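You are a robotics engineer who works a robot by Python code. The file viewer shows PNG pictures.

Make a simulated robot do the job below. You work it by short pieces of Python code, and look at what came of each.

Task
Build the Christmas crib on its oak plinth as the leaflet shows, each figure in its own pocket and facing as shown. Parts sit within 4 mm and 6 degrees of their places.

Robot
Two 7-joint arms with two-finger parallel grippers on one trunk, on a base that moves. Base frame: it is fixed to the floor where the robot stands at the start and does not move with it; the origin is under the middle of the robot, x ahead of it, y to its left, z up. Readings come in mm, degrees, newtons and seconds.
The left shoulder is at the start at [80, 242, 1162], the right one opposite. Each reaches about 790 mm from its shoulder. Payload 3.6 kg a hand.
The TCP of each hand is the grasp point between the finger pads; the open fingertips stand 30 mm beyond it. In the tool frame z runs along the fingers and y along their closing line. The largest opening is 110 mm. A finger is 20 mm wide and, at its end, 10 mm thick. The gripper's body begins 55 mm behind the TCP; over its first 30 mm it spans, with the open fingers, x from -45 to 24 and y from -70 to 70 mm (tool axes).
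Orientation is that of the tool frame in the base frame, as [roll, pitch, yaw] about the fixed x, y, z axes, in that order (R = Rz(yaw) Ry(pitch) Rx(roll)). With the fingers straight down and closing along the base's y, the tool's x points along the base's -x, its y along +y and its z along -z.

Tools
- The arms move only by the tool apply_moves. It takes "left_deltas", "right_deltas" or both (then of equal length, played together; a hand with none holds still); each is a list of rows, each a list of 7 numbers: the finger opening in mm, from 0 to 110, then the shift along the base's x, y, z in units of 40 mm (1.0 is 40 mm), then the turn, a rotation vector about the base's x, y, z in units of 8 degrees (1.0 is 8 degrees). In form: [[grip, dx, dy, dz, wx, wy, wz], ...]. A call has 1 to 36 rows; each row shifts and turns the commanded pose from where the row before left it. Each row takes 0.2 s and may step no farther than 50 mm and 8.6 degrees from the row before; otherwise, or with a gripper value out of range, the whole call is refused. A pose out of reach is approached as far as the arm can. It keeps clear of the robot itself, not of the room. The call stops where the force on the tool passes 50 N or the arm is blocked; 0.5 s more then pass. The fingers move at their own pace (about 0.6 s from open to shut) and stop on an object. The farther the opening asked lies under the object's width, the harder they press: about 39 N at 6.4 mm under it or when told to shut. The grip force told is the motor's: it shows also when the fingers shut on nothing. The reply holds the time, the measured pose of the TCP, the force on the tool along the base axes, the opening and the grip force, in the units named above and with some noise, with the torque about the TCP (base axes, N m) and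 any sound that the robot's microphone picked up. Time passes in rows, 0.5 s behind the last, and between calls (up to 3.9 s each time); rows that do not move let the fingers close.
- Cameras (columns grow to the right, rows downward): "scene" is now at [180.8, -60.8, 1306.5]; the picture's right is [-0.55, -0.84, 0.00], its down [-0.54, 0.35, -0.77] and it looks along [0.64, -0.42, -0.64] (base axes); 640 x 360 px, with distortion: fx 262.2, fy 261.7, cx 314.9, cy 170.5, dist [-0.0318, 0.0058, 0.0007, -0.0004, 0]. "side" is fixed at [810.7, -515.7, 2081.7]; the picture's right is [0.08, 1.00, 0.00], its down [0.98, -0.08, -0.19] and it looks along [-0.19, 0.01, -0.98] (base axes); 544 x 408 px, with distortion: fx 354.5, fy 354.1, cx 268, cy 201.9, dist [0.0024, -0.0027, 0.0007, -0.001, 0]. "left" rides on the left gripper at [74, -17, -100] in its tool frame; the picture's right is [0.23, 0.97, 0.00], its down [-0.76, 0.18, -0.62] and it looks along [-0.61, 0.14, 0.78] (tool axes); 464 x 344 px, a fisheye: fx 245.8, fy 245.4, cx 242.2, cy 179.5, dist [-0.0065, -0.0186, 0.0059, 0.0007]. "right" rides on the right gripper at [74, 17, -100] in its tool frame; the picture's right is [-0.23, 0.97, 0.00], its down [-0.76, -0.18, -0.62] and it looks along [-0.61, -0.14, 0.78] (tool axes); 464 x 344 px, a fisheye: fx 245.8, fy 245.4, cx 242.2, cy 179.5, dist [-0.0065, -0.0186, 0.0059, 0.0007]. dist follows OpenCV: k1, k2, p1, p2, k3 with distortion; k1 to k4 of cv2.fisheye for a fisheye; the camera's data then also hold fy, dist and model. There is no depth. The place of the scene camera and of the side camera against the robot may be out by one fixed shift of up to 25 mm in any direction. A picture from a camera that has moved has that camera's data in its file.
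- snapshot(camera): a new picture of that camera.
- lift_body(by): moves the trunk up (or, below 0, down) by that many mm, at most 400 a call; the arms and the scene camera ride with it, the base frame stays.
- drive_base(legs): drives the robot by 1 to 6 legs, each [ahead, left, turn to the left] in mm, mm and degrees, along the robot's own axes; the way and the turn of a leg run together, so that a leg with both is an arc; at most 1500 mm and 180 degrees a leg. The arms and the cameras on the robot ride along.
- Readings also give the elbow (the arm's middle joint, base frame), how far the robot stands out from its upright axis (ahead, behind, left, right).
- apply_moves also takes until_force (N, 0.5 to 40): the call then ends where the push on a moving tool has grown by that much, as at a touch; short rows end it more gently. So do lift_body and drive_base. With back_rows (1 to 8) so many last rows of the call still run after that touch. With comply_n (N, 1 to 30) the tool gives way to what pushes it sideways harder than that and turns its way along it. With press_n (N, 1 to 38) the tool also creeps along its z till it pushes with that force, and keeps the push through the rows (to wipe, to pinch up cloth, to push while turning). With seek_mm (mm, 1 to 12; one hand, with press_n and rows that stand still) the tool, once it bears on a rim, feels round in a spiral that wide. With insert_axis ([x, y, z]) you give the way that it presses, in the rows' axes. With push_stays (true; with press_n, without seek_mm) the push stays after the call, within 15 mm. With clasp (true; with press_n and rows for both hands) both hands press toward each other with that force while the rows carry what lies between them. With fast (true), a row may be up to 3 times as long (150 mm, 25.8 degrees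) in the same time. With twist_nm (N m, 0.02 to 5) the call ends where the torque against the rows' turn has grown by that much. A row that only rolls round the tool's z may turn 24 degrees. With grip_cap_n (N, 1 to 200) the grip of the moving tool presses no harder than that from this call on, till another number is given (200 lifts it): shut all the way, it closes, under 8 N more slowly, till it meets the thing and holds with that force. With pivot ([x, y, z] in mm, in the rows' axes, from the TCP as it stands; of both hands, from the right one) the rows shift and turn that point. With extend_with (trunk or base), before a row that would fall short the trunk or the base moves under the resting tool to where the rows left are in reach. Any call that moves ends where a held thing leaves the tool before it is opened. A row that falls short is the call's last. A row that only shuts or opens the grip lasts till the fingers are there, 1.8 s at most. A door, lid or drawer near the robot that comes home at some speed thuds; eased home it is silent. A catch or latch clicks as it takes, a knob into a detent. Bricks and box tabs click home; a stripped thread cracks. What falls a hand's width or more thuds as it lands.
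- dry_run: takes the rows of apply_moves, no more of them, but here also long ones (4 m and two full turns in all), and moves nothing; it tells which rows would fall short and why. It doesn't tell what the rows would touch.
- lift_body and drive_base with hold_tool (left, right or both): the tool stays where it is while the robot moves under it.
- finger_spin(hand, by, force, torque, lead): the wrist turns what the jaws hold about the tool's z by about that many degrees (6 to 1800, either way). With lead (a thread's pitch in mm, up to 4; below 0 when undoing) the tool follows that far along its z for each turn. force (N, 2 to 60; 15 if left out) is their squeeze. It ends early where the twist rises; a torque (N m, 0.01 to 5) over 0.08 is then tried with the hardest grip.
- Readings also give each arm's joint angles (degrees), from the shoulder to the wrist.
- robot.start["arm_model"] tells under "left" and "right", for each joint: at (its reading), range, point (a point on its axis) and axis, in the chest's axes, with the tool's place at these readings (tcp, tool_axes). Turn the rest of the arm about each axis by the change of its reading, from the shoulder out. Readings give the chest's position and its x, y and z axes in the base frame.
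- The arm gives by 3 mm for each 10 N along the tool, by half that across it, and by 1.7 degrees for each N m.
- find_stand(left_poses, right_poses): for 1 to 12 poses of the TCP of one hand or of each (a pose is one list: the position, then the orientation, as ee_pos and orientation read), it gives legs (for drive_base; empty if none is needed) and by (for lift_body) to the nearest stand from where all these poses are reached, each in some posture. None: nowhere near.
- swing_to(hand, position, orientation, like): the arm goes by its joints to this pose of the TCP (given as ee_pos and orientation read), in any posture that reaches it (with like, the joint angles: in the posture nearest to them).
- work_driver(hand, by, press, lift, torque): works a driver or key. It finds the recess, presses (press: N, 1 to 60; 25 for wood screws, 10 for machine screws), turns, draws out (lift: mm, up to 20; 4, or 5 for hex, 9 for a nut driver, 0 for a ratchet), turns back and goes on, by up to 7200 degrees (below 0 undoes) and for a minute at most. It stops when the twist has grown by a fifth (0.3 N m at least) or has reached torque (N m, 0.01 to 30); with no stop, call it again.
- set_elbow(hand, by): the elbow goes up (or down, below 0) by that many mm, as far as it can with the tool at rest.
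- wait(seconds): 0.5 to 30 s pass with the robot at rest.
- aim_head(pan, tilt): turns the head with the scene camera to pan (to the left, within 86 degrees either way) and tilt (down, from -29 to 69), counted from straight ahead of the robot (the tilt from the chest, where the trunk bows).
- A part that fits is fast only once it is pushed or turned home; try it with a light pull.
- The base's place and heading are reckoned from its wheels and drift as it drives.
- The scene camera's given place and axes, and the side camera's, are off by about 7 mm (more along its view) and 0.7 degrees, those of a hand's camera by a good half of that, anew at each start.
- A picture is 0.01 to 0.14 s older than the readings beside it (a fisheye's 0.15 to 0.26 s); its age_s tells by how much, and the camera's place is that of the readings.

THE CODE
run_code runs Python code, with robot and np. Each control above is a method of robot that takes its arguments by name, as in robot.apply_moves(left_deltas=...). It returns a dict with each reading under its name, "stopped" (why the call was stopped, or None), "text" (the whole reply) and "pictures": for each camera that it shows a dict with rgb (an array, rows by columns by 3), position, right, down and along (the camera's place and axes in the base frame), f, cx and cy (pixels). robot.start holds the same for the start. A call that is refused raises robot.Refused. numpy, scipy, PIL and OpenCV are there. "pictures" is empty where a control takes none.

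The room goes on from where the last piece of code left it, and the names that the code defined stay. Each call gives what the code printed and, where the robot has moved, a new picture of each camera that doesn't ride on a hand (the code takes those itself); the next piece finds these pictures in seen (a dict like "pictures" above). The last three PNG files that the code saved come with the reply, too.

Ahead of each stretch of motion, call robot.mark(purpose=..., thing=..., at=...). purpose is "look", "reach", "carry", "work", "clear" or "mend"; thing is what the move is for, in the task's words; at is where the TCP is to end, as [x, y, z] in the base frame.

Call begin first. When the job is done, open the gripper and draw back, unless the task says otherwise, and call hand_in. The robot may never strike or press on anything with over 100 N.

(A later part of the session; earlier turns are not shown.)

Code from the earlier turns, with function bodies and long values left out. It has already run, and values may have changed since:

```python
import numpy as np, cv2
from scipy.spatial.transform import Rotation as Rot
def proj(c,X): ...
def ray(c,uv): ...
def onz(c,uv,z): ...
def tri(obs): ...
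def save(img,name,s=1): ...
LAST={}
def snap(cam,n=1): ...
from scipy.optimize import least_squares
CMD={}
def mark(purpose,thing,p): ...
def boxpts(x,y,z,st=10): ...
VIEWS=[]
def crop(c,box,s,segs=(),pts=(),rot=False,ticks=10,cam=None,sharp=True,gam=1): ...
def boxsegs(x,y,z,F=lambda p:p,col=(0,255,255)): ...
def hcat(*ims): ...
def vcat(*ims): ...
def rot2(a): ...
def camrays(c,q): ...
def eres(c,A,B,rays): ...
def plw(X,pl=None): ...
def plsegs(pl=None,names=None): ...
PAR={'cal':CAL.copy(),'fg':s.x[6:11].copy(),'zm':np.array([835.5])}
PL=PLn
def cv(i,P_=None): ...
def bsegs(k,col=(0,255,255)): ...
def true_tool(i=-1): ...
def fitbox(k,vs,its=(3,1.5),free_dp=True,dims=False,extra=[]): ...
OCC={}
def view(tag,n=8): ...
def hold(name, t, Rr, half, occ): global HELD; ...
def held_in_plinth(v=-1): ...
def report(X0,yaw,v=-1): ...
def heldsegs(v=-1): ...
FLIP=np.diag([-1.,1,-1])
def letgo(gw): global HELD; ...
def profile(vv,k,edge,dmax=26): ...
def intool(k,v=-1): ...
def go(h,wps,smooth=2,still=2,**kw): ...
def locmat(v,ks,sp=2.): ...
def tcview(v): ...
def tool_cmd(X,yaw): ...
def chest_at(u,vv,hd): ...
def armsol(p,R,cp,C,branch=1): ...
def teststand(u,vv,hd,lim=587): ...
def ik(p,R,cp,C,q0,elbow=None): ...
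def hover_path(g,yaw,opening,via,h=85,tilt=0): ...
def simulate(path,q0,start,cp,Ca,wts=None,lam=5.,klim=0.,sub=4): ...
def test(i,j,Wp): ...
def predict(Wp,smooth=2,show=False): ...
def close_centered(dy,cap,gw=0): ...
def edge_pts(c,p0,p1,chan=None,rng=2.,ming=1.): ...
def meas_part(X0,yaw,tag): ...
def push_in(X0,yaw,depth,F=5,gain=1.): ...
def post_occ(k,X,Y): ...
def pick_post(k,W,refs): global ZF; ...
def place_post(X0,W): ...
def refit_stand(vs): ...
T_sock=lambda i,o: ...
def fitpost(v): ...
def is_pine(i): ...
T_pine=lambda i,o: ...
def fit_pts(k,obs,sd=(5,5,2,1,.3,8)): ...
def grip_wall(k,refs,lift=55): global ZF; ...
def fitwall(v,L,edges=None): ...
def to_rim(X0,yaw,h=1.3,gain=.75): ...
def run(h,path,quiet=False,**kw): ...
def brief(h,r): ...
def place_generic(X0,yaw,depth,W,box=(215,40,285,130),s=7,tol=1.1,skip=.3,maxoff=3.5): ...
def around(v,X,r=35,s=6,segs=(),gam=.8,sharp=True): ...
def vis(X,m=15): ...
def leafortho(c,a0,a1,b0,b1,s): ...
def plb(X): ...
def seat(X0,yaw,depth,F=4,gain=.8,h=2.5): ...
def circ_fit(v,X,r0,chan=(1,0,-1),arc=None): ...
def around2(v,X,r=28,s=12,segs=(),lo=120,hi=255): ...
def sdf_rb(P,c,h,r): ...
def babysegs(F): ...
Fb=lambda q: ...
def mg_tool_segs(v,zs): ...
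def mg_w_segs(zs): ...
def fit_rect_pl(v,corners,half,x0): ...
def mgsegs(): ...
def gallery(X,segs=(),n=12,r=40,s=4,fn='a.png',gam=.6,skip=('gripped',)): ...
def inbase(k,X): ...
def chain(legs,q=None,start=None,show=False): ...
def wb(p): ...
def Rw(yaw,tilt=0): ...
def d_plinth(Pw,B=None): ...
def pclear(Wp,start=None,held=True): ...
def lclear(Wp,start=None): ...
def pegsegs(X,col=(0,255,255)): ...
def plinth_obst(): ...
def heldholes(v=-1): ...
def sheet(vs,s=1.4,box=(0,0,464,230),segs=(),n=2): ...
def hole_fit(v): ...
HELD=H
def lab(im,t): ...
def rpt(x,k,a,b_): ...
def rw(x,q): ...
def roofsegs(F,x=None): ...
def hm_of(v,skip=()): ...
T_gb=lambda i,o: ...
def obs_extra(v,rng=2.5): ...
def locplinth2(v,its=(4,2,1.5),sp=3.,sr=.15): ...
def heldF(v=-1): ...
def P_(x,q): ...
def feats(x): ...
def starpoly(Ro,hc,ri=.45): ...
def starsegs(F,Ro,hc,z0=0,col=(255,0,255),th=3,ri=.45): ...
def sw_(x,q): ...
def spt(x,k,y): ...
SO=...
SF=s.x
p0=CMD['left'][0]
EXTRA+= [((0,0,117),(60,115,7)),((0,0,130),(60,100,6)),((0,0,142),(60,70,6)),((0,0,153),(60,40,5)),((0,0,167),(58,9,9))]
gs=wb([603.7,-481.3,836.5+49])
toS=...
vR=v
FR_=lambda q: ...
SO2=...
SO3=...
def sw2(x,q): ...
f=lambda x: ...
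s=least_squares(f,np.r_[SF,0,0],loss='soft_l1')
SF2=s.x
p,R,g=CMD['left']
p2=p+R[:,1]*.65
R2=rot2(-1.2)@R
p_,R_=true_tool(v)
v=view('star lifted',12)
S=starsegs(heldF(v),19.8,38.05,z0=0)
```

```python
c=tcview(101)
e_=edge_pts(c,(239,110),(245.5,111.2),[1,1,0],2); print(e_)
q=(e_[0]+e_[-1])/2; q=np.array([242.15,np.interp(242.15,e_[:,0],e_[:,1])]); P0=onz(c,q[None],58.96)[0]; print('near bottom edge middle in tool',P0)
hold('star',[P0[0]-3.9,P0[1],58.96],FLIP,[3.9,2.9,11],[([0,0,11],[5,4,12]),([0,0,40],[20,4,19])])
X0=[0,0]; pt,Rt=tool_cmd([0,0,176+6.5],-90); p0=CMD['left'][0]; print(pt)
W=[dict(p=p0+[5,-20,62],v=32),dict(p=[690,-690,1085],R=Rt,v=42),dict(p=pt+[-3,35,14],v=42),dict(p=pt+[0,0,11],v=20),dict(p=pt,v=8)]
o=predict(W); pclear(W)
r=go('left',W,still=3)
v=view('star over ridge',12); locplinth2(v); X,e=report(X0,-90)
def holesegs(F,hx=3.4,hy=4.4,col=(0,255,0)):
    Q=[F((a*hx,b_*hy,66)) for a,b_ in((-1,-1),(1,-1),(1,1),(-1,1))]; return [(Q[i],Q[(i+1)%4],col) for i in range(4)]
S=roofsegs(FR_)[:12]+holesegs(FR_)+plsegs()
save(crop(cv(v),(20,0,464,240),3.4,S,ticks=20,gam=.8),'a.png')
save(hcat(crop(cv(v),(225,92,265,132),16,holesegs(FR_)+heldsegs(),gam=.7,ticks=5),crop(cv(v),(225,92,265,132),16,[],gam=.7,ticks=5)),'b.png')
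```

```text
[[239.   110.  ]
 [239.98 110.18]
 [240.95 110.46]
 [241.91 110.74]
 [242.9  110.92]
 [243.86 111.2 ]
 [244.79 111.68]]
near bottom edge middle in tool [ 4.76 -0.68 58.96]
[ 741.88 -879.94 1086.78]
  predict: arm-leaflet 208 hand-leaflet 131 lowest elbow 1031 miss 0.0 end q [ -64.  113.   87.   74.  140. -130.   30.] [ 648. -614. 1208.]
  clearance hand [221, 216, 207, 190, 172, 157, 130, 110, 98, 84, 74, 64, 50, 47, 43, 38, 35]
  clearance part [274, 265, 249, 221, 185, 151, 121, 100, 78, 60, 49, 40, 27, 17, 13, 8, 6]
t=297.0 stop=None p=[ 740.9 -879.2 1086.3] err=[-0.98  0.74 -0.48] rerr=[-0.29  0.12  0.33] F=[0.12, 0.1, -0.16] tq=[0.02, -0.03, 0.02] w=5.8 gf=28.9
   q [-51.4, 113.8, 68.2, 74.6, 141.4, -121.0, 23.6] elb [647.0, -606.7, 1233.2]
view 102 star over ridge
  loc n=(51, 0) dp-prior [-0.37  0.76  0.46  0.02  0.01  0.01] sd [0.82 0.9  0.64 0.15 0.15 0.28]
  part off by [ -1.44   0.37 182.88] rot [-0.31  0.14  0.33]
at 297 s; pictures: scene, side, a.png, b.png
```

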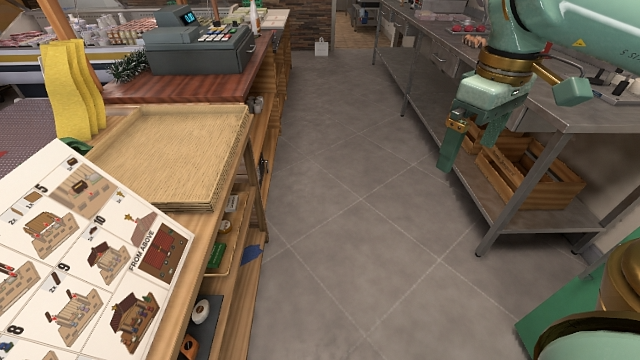

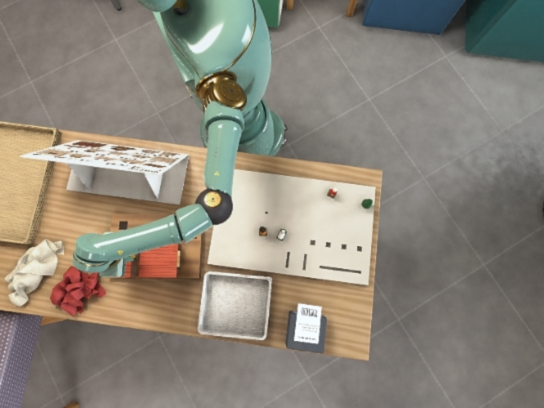

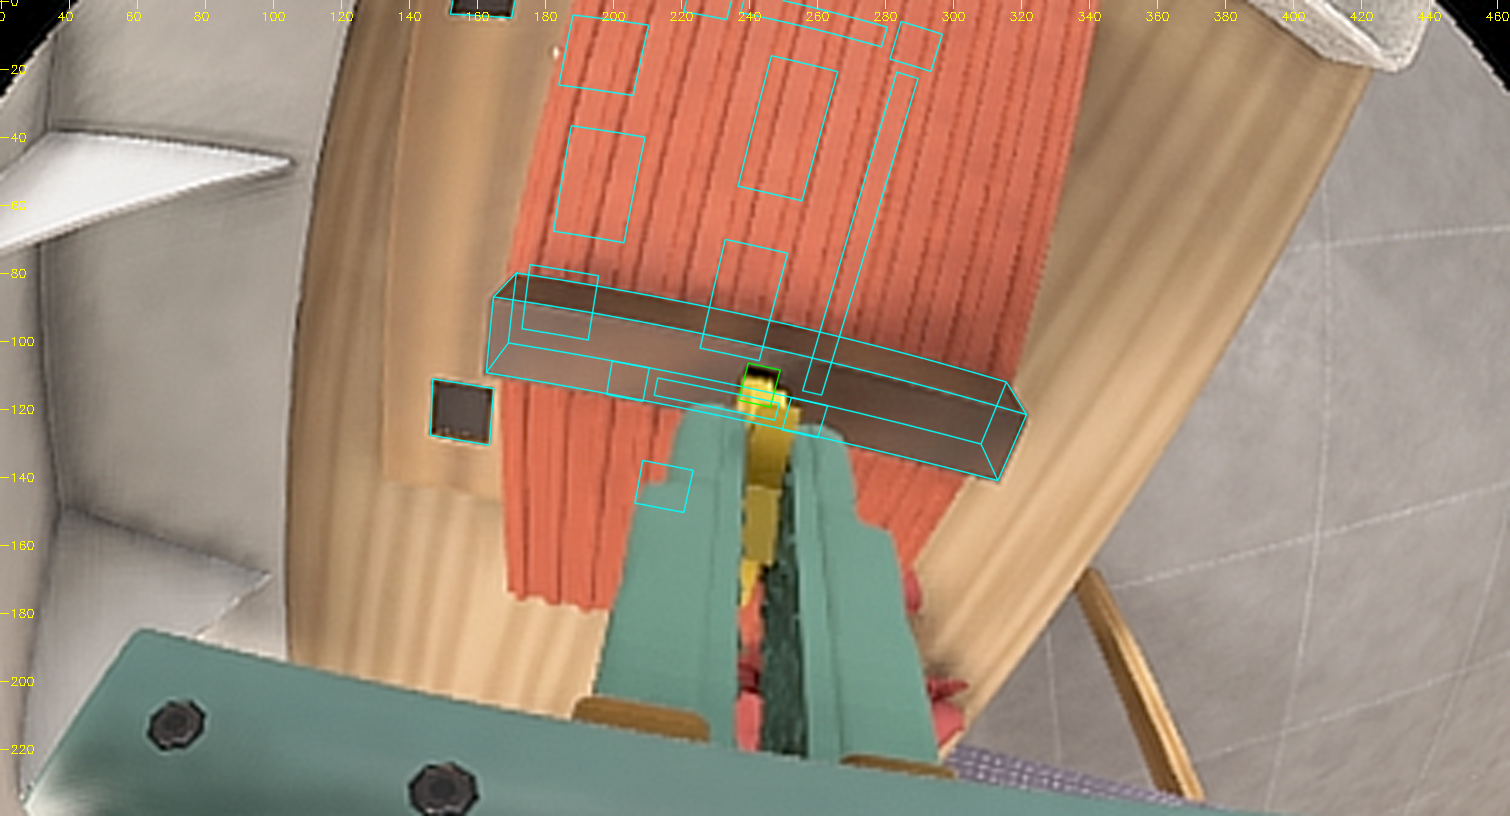

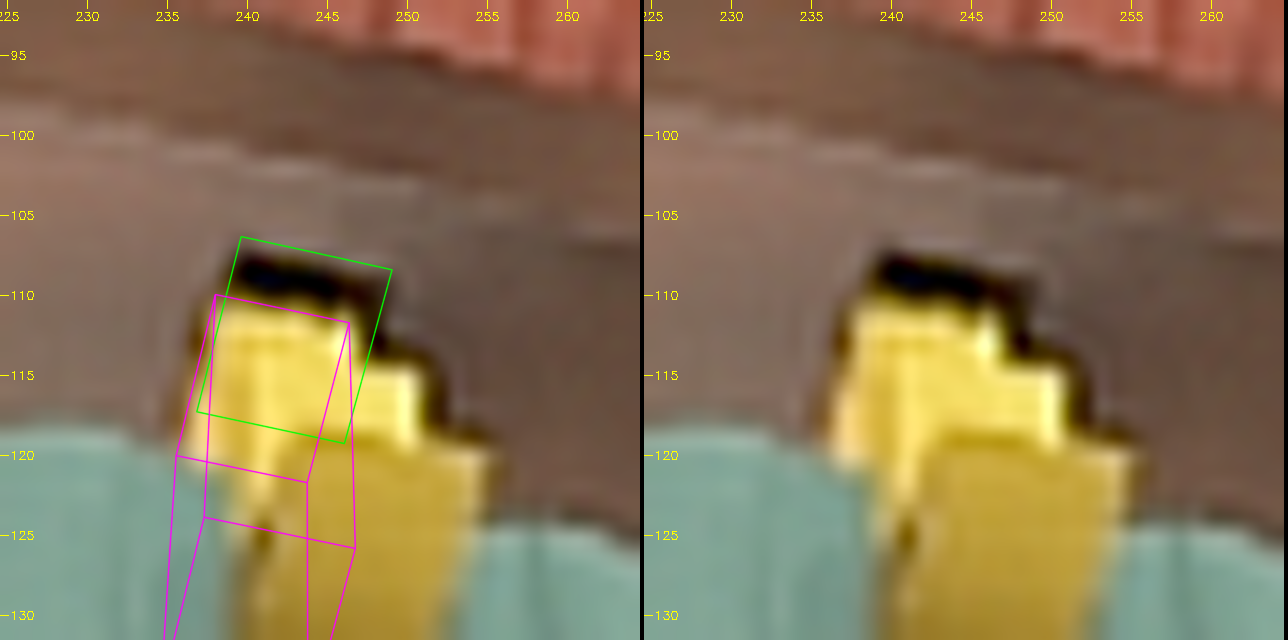

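```python
def ridge_fit(v):
    c=cv(v); x=np.zeros(4); L=58; w_=8.95
    def F(x,q): return plw(np.array([x[0],x[1],110+x[2]])+rot2(x[3])@np.array(q,float))
    E=[((-54,-w_,66),(-24,-w_,66),[1,-1,0]),((22,-w_,66),(50,-w_,66),[1,-1,0]),((-54,w_,66),(-12,w_,66),[1,1,1]),((12,w_,66),(54,w_,66),[1,1,1]),((-L,-7,66),(-L,7,66),[1,1,1]),((L,-7,66),(L,7,66),[1,1,1])]
    for rg in(2.5,1.5):
        O=[]
        for A,B,ch in E:
            A=np.array(A,float);B=np.array(B,float); qq=proj(c,[F(x,A+(B-A)*t) for t in np.linspace(0,1,4)])
            O.append(camrays(c,np.vstack([edge_pts(c,qq[i],qq[i+1],ch,rg) for i in range(3)])))
        f=lambda x:np.concatenate([eres(c,F(x,A),F(x,B),o)/(.2*np.sqrt(len(o)/4)) for (A,B,_),o in zip(E,O) if len(o)]+[x/[3,3,1.5,1]])
        s=least_squares(f,x,loss='soft_l1'); x=s.x
    print('  ridge',np.round(x,2),'sd',np.round(np.sqrt(np.diag(np.linalg.inv(s.jac.T@s.jac))),2),[(len(o),round(float(np.median(eres(c,F(x,A),F(x,B),o))),2)) for (A,B,_),o in zip(E,O)])
    X,Ro=held_in_plinth(v); d=X-[x[0],x[1],176+x[2]]; yaw=np.degrees(np.arctan2(Ro[1,0],Ro[0,0]))+90-x[3]
    print('  stem off hole',np.round(d,2),'yaw',round(yaw,2)); return d,yaw,(lambda q:F(x,q))
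d,yw,Fx=ridge_fit(102)
c=cv(102); print(edge_pts(c,(241,107),(247,108.3),[-1,-1,-1,0],2)[:,1], proj(c,[Fx((-3.4,4.4,66)),Fx((3.4,4.4,66))]))
save(hcat(crop(cv(102),(228,98,260,128),20,holesegs(Fx)+heldsegs(),gam=.5,ticks=5,sharp=False),crop(cv(102),(228,98,260,128),20,[],gam=.5,ticks=5,sharp=False)),'b.png')
```

```text
ridge [-0.22  0.24  1.91  0.04] sd [0.06 0.08 0.16 0.07] [(42, -0.09), (37, -0.19), (62, 0.03), (58, 0.43), (20, -0.08), (18, 0.11)]
  stem off hole [-1.22  0.13  4.97] yaw 0.29
[107.39 107.5  107.72 107.83 108.04 108.35 108.56] [[239.29 106.92]
 [248.83 109.01]]
at 297 s; pictures: b.png
```

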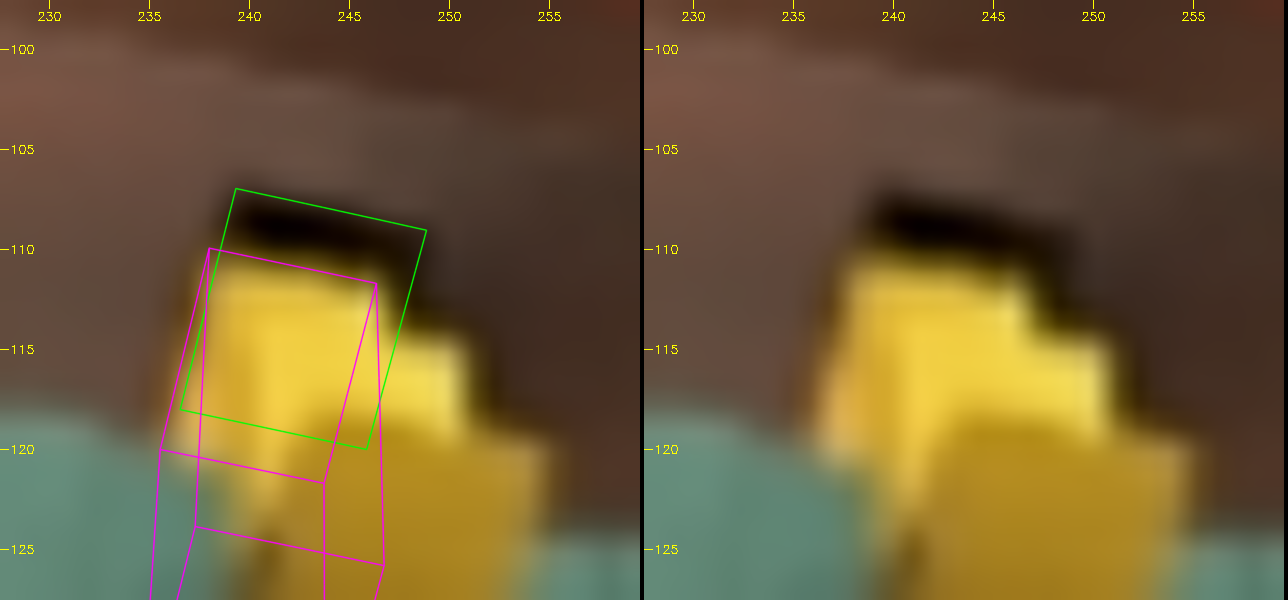

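```python
def star_step(d,dz,gain):
    return CMD['left'][0]+rot2(PL[3])@np.r_[-d[:2]*gain,dz]
r=go('left',[dict(p=star_step(d,-(d[2]-1.5),.7),v=5)],smooth=1)
v=view('star at rim',12); d,yw,Fx=ridge_fit(v)
save(hcat(crop(cv(v),(228,98,260,128),20,holesegs(Fx)+heldsegs(),gam=.5,ticks=5,sharp=False),crop(cv(v),(228,98,260,128),20,[],gam=.5,ticks=5,sharp=False)),'b.png')
```

```text
t=297.9 stop=None p=[ 742.1 -879.4 1084.5] err=[-0.62  0.69  1.2 ] rerr=[-0.48  0.23  0.23] F=[-0.37, 0.22, 4.89] tq=[-0.02, -0.02, -0.02] w=5.8 gf=28.7
   q [-51.7, 113.9, 68.2, 74.2, 141.0, -120.4, 22.9] elb [643.8, -608.2, 1232.9]
view 103 star at rim
  ridge [ 0.41  0.43  1.93 -0.09] sd [0.06 0.08 0.15 0.07] [(43, 0.01), (37, -0.29), (62, 0.02), (58, 0.34), (20, -0.1), (18, 0.11)]
  stem off hole [-0.8  -0.55  3.1 ] yaw 0.3
at 298 s; pictures: scene, side, b.png
```

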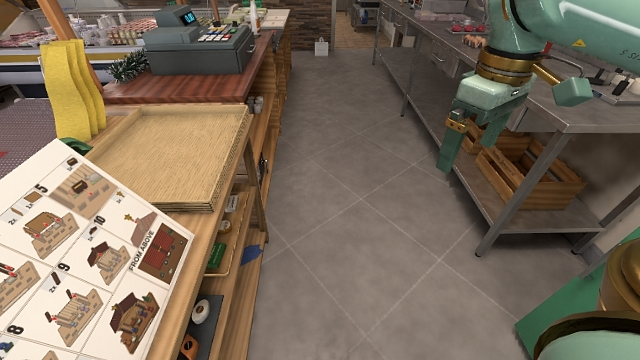

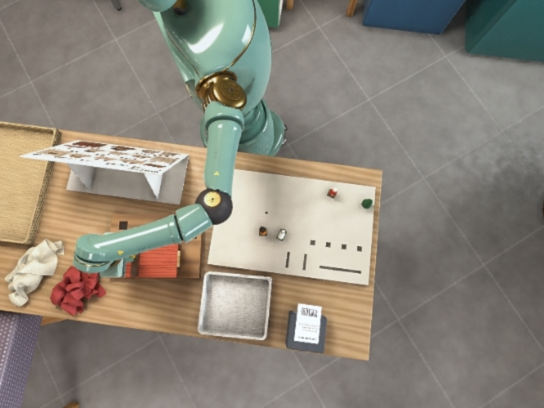

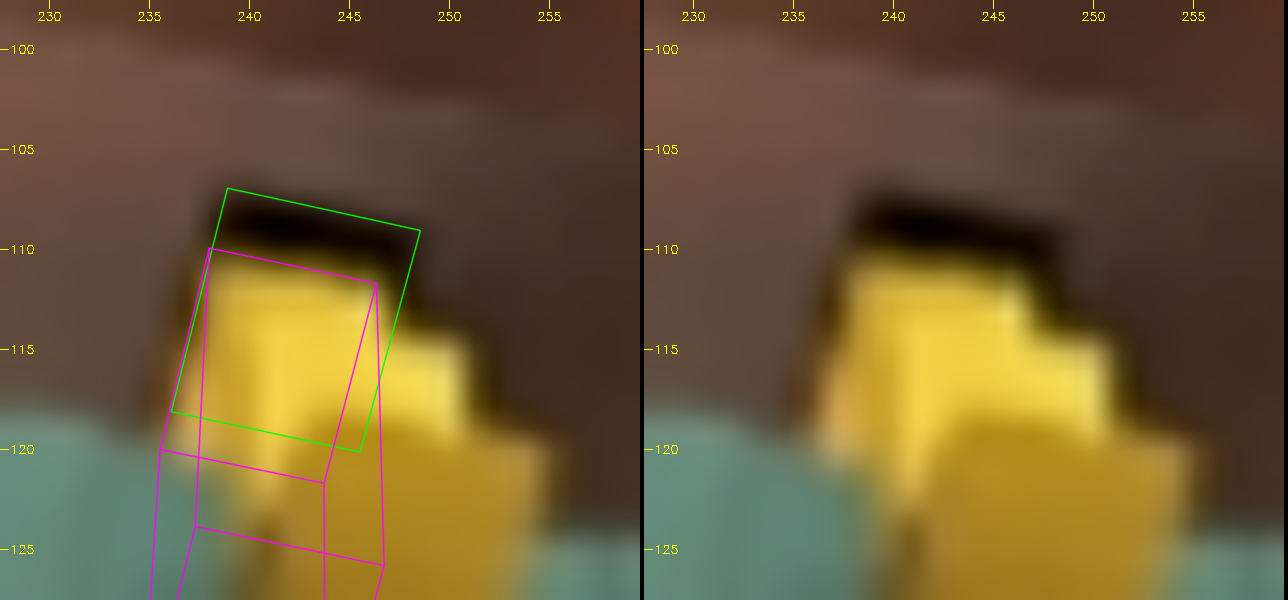

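```python
P0=onz(tcview(101),q[None],62.0)[0]; print(P0)
hold('star',[P0[0]-3.9,P0[1],62.0],FLIP,[3.9,2.9,11],[([0,0,11],[5,4,12]),([0,0,42],[20,4,19])])
d,yw,Fx=ridge_fit(103)
p0=CMD['left'][0]
r=go('left',[dict(p=p0+[0,0,2.3],v=2.5),dict(p=star_step(d,2.5,.72),v=2.5)],smooth=0)
v=view('star at rim 2',12); d,yw,Fx=ridge_fit(v)
save(hcat(crop(cv(v),(228,98,260,128),20,holesegs(Fx)+heldsegs(),gam=.5,ticks=5,sharp=False),crop(cv(v),(228,98,260,128),20,[],gam=.5,ticks=5,sharp=False)),'b.png')
```

```text
[ 3.52 -0.41 62.  ]
  ridge [ 0.41  0.43  1.93 -0.09] sd [0.06 0.08 0.15 0.07] [(43, 0.01), (37, -0.29), (62, 0.02), (58, 0.34), (20, -0.1), (18, 0.11)]
  stem off hole [-0.53 -1.82  0.07] yaw 0.3
t=298.8 stop=None p=[ 742.6 -877.5 1086.3] err=[-0.6   1.32  0.5 ] rerr=[-0.29  0.22  0.23] F=[-0.08, 0.13, -0.43] tq=[0.0, 0.02, -0.01] w=5.8 gf=28.9
   q [-51.3, 113.6, 68.0, 74.4, 141.3, -120.8, 23.1] elb [641.9, -607.0, 1229.0]
view 104 star at rim 2
  ridge [ 0.2   0.43  2.37 -0.05] sd [0.06 0.08 0.16 0.07] [(42, -0.0), (34, -0.17), (62, 0.02), (59, 0.34), (20, -0.01), (18, 0.05)]
  stem off hole [0.27 0.32 0.44] yaw 0.24
at 299 s; pictures: scene, side, b.png
```

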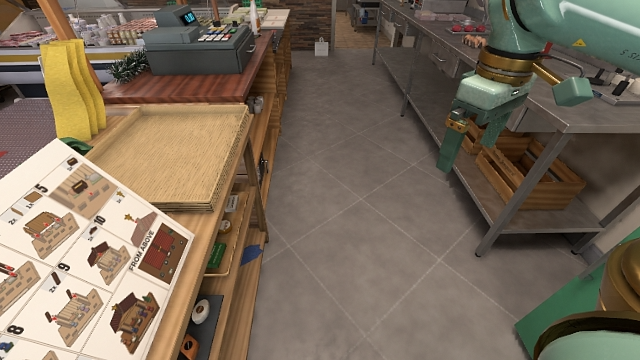

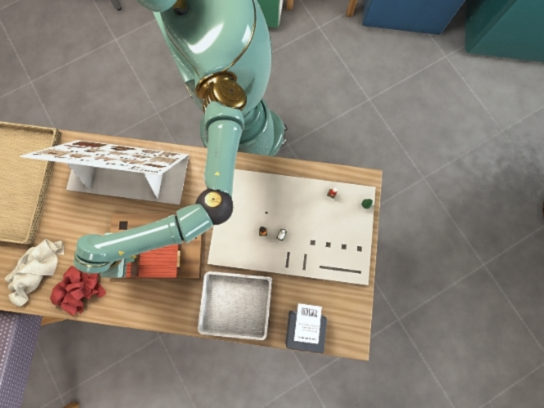

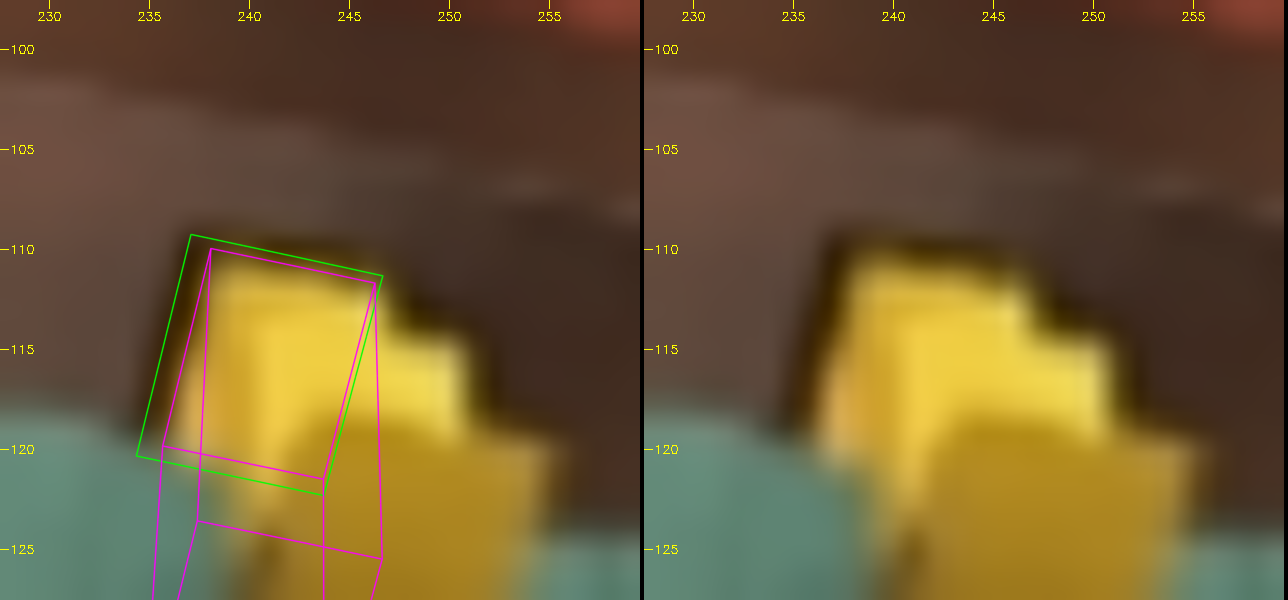

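```python
p1=star_step(d,-.5,.35)
r=go('left',[dict(p=p1,v=1),dict(p=p1+[0,0,-4],v=1.3),dict(p=p1+[0,0,-24],v=3)],smooth=0,until_force=3.5)
v=view('star down',12); d,yw,Fx=ridge_fit(v)
save(hcat(crop(cv(v),(215,95,275,150),11,holesegs(Fx)+heldsegs(),gam=.6,ticks=5),crop(cv(v),(215,95,275,150),11,[],gam=.6,ticks=5)),'b.png')
```

```text
t=301.2 stop=stopped in row 10 (left hand): the force on the tool changed by as much as was asked; the commanded pose now lies on the row's line, as far along as t p=[ 741.5 -877.7 1071.1] err=[-1.6   1.22  9.8 ] rerr=[-0.29  0.22  0.23] F=[-0.2, -0.4, 1.3] tq=[0.02, 0.05, -0.05] w=5.8 gf=29.1
   q [-49.4, 113.7, 62.4, 75.3, 140.0, -115.5, 20.2] elb [645.7, -607.9, 1232.6]
view 105 star down
  ridge [ 0.24  0.7   1.2  -0.18] sd [0.06 0.08 0.13 0.07] [(45, 0.01), (39, -0.39), (67, 0.03), (63, 0.4), (21, -0.09), (20, 0.09)]
  stem off hole [ -0.39  -0.33 -13.77] yaw 0.45
at 301 s; pictures: scene, side, b.png
```

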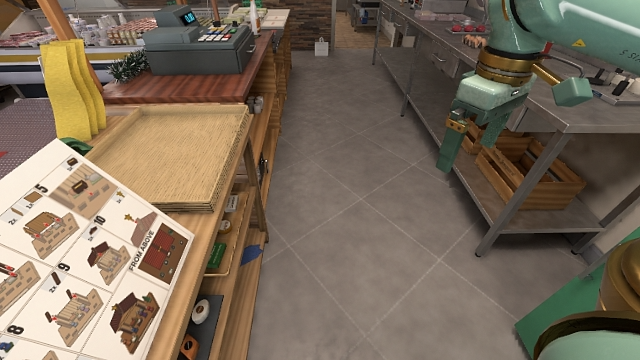

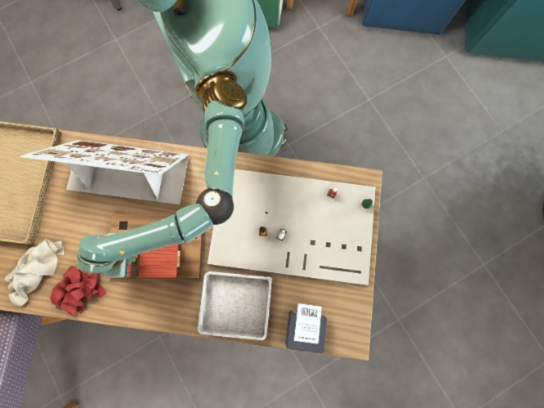

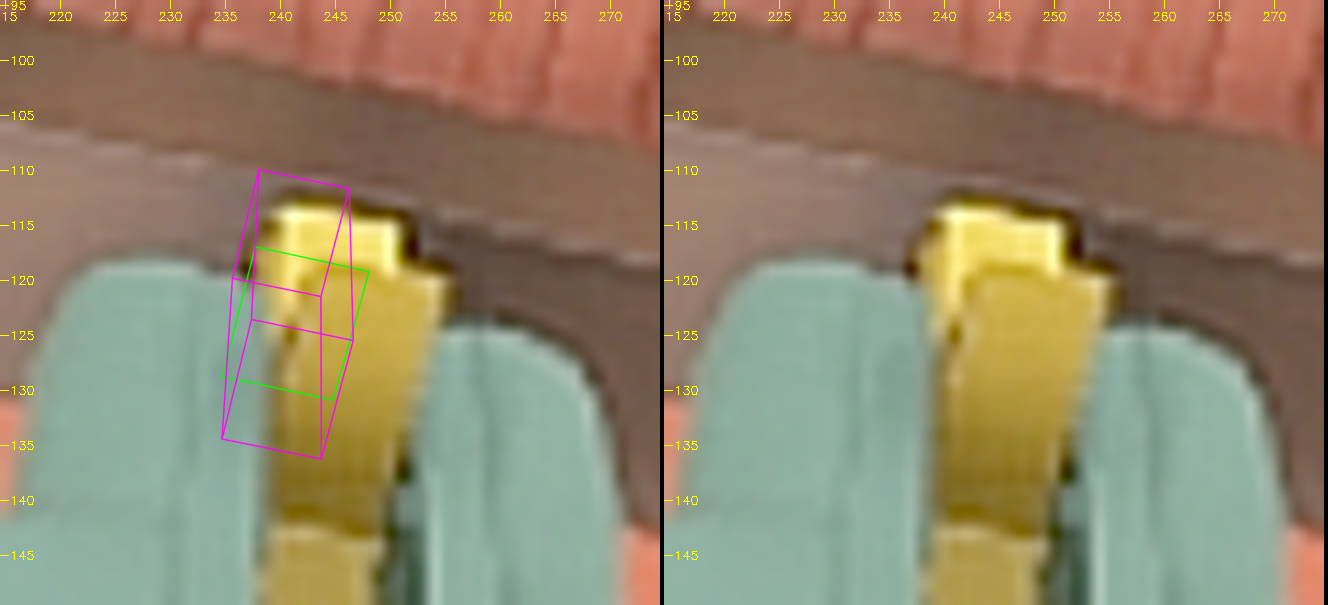

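```python
c=tcview(93)
for uv in ((61,185),(410,238),(27,236)): print(uv,onz(c,np.array([uv],float),-55)[0])
save(crop(cv(93),(0,150,464,344),3,[],ticks=20),'c.png')
Xh=np.array([672.3,-497.4,880]); Xq=np.array([686.8,-433.3,855])
def gal(X,fn,segs=(),r=45,s=4,n=8,maxd=330,gam=.8):
    L_=[]
    for v in range(len(VIEWS)):
        c=cv(v); d=X-c['position']
        if d@c['along']<20: continue
        q=proj(c,X)[0]
        if 12<q[0]<452 and 8<q[1]<195 and np.linalg.norm(d)<maxd and 'grip' not in VIEWS[v]['tag']: L_.append((int(np.linalg.norm(d)),v))
    L_.sort(); print(L_)
    ims=[lab(around(v,X,r,s,segs,gam=gam),v) for _,v in L_[:n]]
    save(vcat(*[hcat(*ims[i:i+4]) for i in range(0,len(ims),4)]),fn)
gal(Xh,'a.png',bsegs('shepherd'),r=55,s=3.4); gal(Xq,'b.png',bsegs('sheep'),r=42,s=4.4)
```

```text
(61, 185) [ 22.45 -55.58 -55.  ]
(410, 238) [ 23.68  55.03 -55.  ]
(27, 236) [-15.62 -90.23 -55.  ]
[(131, 78), (149, 99), (170, 101), (228, 17), (258, 19), (270, 3), (284, 16), (307, 2)]
[(152, 99), (176, 101), (208, 17), (238, 27), (241, 3), (245, 19), (274, 32), (275, 16), (284, 10), (293, 2)]
at 301 s; pictures: c.png, a.png, b.png
```

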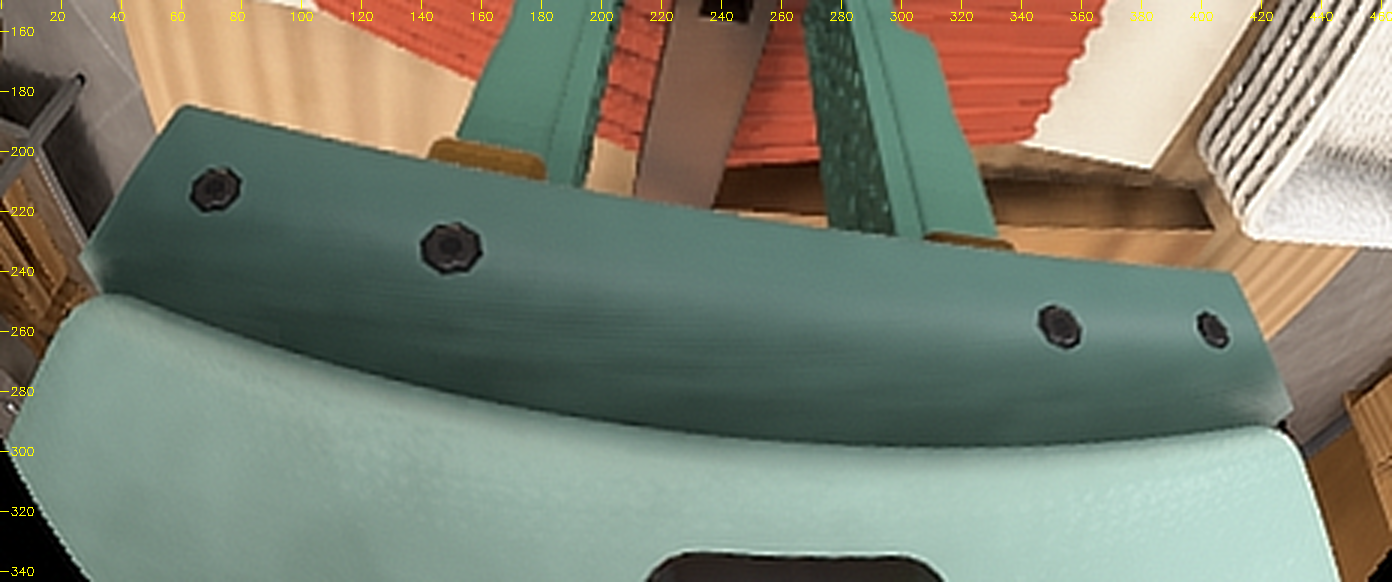

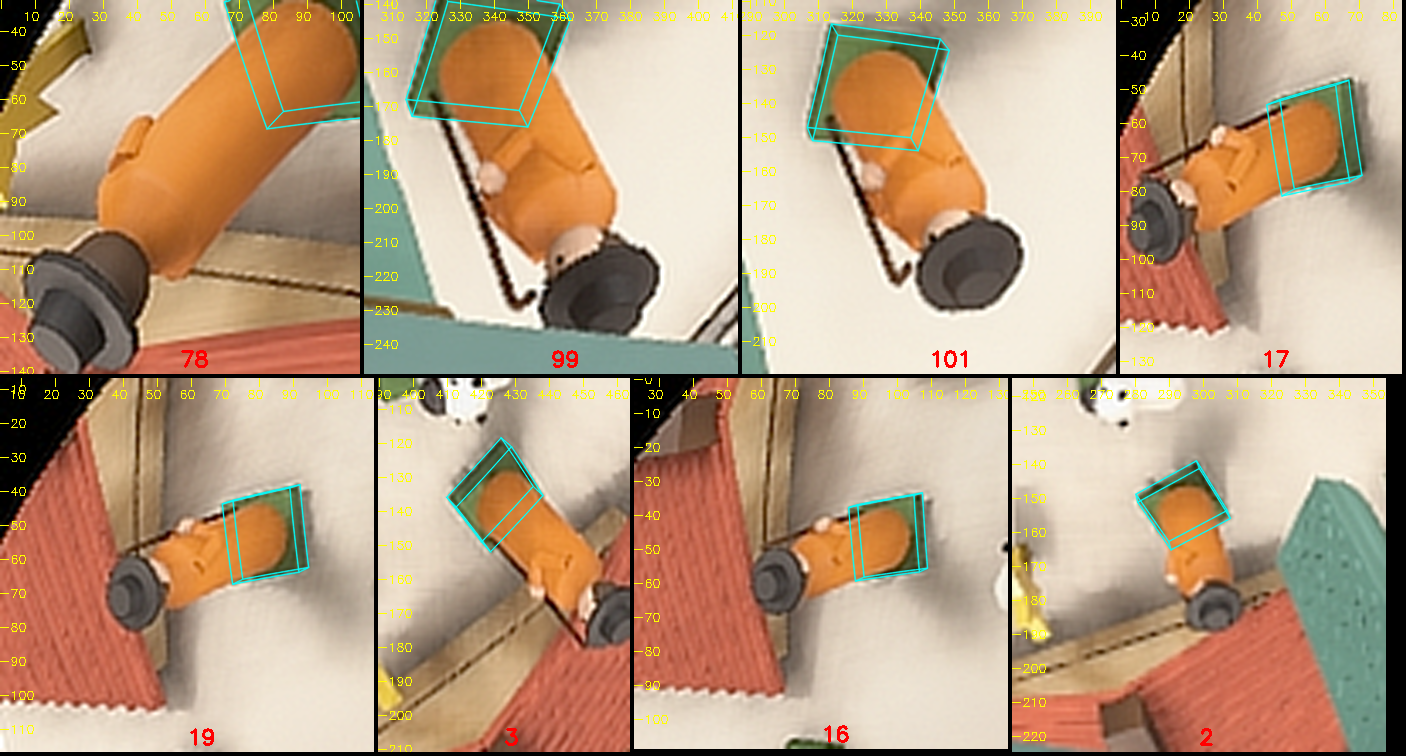

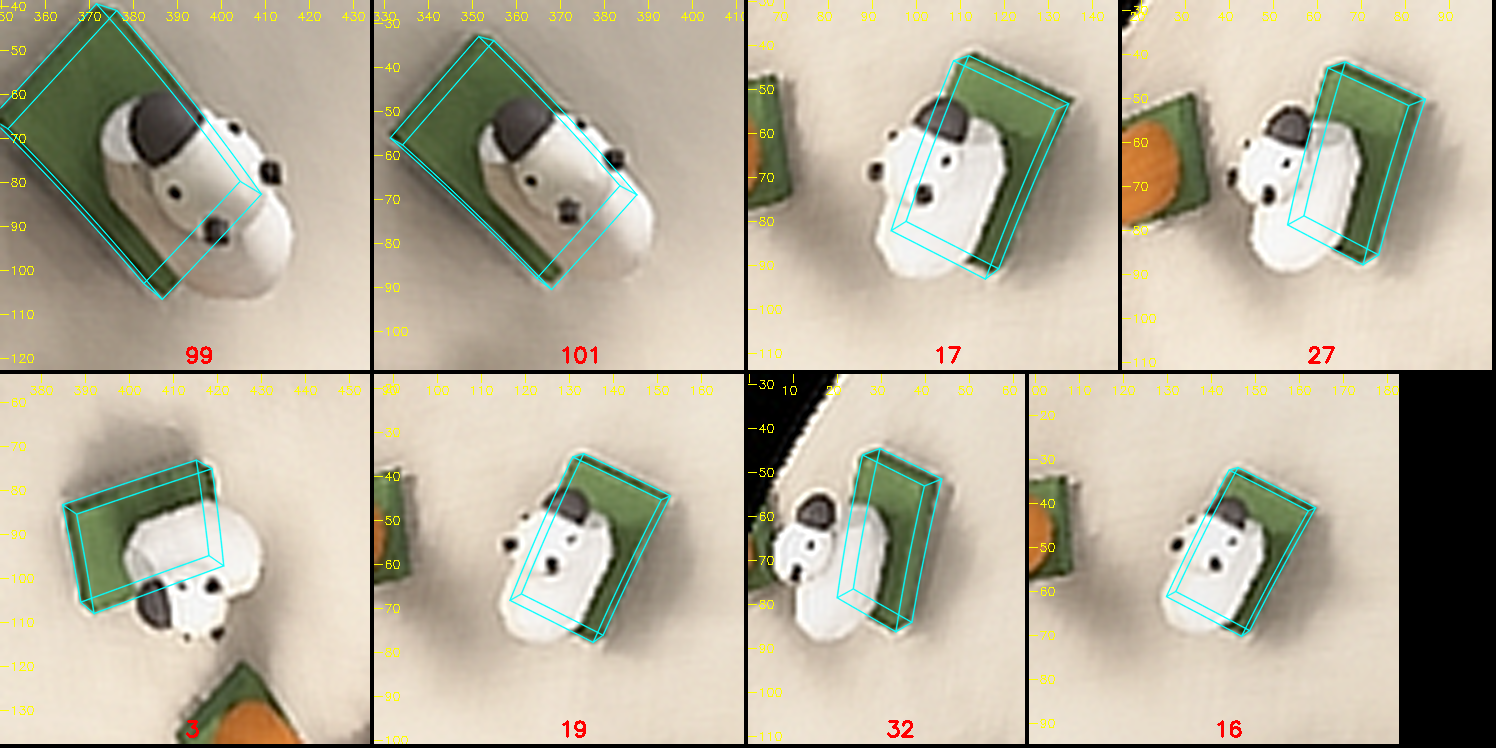

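```python
sc2=snap('scene',6)
pr_=np.array(LAST['right_ee_pos']); Rr2=Rot.from_euler('xyz',LAST['right_orientation'],degrees=True).as_matrix(); print(pr_,LAST['right_orientation'],LAST['right_grip_width'],sc2['position'])
Fh=lambda q:pr_+Rr2@np.array(q,float)
S=boxsegs((-45,24),(-55,55),(-85,-55),Fh)+boxsegs((-45,35),(-55,55),(-125,-85),Fh,(255,255,0))+boxsegs((55,100),(-8,40),(-130,-82),Fh,(255,0,255))+[(Fh((0,0,30)),Fh((0,0,-230)),(255,0,0))]
for s_ in(-1,1): S+=boxsegs((-10,10),(s_*LAST['right_grip_width']/2,s_*(LAST['right_grip_width']/2+10)),(-55,30),Fh,(0,255,0))
save(hcat(crop(sc2,(420,0,620,190),4,S,ticks=20),crop(sc2,(420,0,620,190),4,[],ticks=20,gam=.7)),'a.png')
c=tcview(93)
for uv in ((27,236),(430,287),(35,247),(425,291),(2,293),(444,343)):
    D=ray(c,np.array([uv],float))[0]; print(uv,[np.round(c['position']+D*(x_-c['position'][0])/D[0],1).tolist() for x_ in(23,28)])
```

```text
[ -217.7 -1046.7  1085.9] [180.0, -0.2, 111.0] 109.8 [  91.9 -779.7 1312.4]
(27, 236) [[23.0, -55.3, -74.1], [28.0, -50.8, -76.5]]
(430, 287) [[23.0, 55.2, -74.9], [28.0, 47.5, -77.3]]
(35, 247) [[23.0, -51.3, -75.9], [28.0, -47.2, -78.2]]
(425, 291) [[23.0, 51.6, -76.0], [28.0, 44.3, -78.2]]
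(2, 293) [[23.0, -54.4, -89.9], [28.0, -49.9, -90.6]]
(444, 343) [[23.0, 52.8, -94.5], [28.0, 45.4, -94.7]]
at 301 s; pictures: a.png
```

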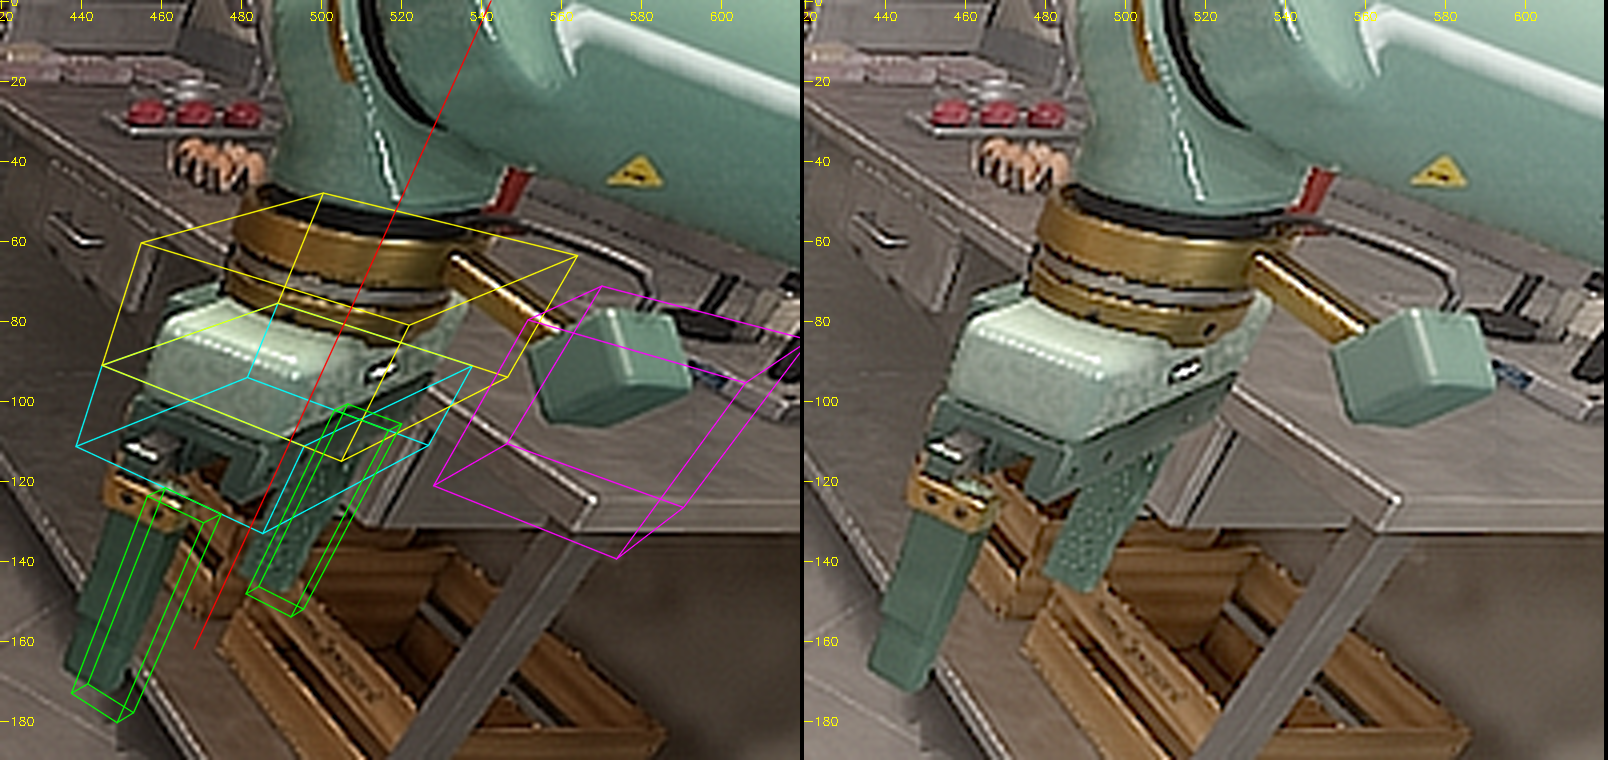

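```python
def cylpts(r,z,st=10): return np.array([(r*np.cos(a),r*np.sin(a),zz) for a in np.linspace(0,2*np.pi,20,endpoint=False) for zz in np.linspace(z[0],z[1],int((z[1]-z[0])/st)+2)])
def handpts(g,st=10):
    f=[boxpts((-10,10),(s*g/2,s*(g/2+10)),(5,30),min(st,5)) for s in(-1,1)]+[boxpts((-12,12),(s*g/2,s*(g/2+16)),(-55,5),min(st,5)) for s in(-1,1)]
    return np.vstack(f+[boxpts((-45,24),(-56,56),(-102,-55),st),cylpts(42,(-135,-100),st),boxpts((55,102),(-40,8),(-130,-82),st),boxpts((30,60),(-25,0),(-130,-100),st),cylpts(55,(-245,-135),st)])
fitbox('shepherd',[78,99,101,17,19,3],free_dp=False); fitbox('sheep',[99,101,17,27,3,19],free_dp=False)
for nm,o in dict(hat=[(78,(17,134)),(101,(355.5,194.5)),(17,(6,87.5)),(19,(42,72)),(16,(61,58.7))],staff0=[(99,(322.8,164)),(101,(312,142.5))],stafftop=[(99,(346.5,229)),(101,(333.5,193.5)),(3,(451,179.5)),(17,(6.5,75.5))],hand=[(99,(339,191)),(101,(326,161.5)),(17,(29.5,63.5)),(19,(59.5,50)),(3,(436.5,163))]).items():
    if nm=='staff0': X=np.mean([onz(cv(v),np.array([q_],float),842.5)[0] for v,q_ in o],0); res=0
    else: X,res=tri([(cv(v),q_) for v,q_ in o])
    print('S',nm,inbase('shepherd',X),np.abs(res).max())
for nm,o in dict(earL=[(99,(398.5,91)),(101,(372,73)),(17,(102,74.3)),(27,(49.7,72)),(3,(418,101.5))],earR=[(99,(411,78)),(101,(382.3,61)),(17,(90.7,68.5)),(27,(41.5,68)),(3,(419,112.5))],muzzle=[(99,(386.5,67.5)),(101,(361.5,54)),(17,(106,57)),(27,(54,56.5)),(3,(404.5,105.5))]).items():
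    X,res=tri([(cv(v),q_) for v,q_ in o]); print('sheep',nm,inbase('sheep',X),np.abs(res).max())
bq=PAR['b_sheep']; Fq=lambda q:np.array([bq[0],bq[1],836.5])+rot2(bq[2])@np.array(q,float)
def ring(F,x,zc,r,col=(255,0,255)):
    Q=[F((x,r*np.cos(a),zc+r*np.sin(a))) for a in np.linspace(0,2*np.pi,25)]; return [(Q[i],Q[i+1],col) for i in range(24)]
S=ring(Fq,-10,19,10)+ring(Fq,8,19,10)
save(hcat(*[lab(around(v,Xq,42,5.5,S,gam=.9),v) for v in(99,17,3)]),'a.png')
```

```text
shepherd [ 672.12 -497.38  178.16   28.     28.01    6.06] [35, 66, 68, 27, 34, 33] {(78, 'b_shepherd'): [(1, 4, -0.21, 0.01), (4, 5, -0.22, 0.04), (7, 7, -0.16, 0.04), (8, 7, 0.45, 0.37), (11, 12, -0.11, 0.1)], (99, 'b_shepherd'): [(0, 3, 0.03, 0.07), (3, 9, 0.1, 0.06), (6, 24, -0.46, 0.08), (8, 30, -0.1, 0.16)], (101, 'b_shepherd'): [(3, 6, 0.4, 0.07), (6, 29, 0.46, 0.11), (8, 30, 0.07, 0.16), (11, 3, 0.24, 0.05)], (17, 'b_shepherd'): [(3, 3, 0.68, 0.06), (6, 9, 0.37, 0.07), (8, 15, 1.42, 0.06)], (19, 'b_shepherd'): [(3, 3, 0.05, 0.04), (6, 9, -0.12, 0.08), (8, 22, -0.13, 0.19)], (3, 'b_shepherd'): [(3, 4, -0.29, 0.04), (6, 8, -0.18, 0.03), (8, 21, 0.04, 0.06)]}
sheep [ 686.7  -433.01  147.98   37.75   23.98    6.19] [37, 50, 69, 66, 62, 55] {(99, 'b_sheep'): [(1, 3, 0.07, 0.06), (3, 3, -0.31, 0.02), (6, 12, -0.23, 0.07), (9, 19, -0.2, 0.04)], (101, 'b_sheep'): [(6, 26, 0.78, 0.04), (9, 17, 0.0, 0.07), (10, 7, 0.07, 0.02)], (17, 'b_sheep'): [(3, 3, 1.36, 0.05), (6, 23, 1.13, 0.03), (8, 37, 0.84, 0.27), (11, 6, 1.01, 0.01)], (27, 'b_sheep'): [(3, 5, -0.3, 0.02), (6, 17, -0.29, 0.04), (8, 34, -0.42, 0.21), (11, 10, -0.53, 0.43)], (3, 'b_sheep'): [(3, 5, -0.21, 0.11), (6, 20, -0.19, 0.09), (8, 29, -0.22, 0.08), (11, 8, -0.13, 0.09)], (19, 'b_sheep'): [(3, 3, -0.38, 0.04), (6, 19, -0.11, 0.04), (8, 28, 0.03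, 0.45), (11, 5, 0.08, 0.06)]}
S hat [ 1.26  0.6  71.95] 4.0
S staff0 [11.49  6.02  6.  ] 0
S stafftop [10.44  8.07 63.3 ] 1.7
S hand [11.74 -0.37 41.31] 1.5
sheep earL [-0.93  2.23 25.85] 4.3
sheep earR [13.23 -2.3  48.77] 1.7
sheep muzzle [16.01 -0.14 29.34] 1.1
at 301 s; pictures: a.png
```

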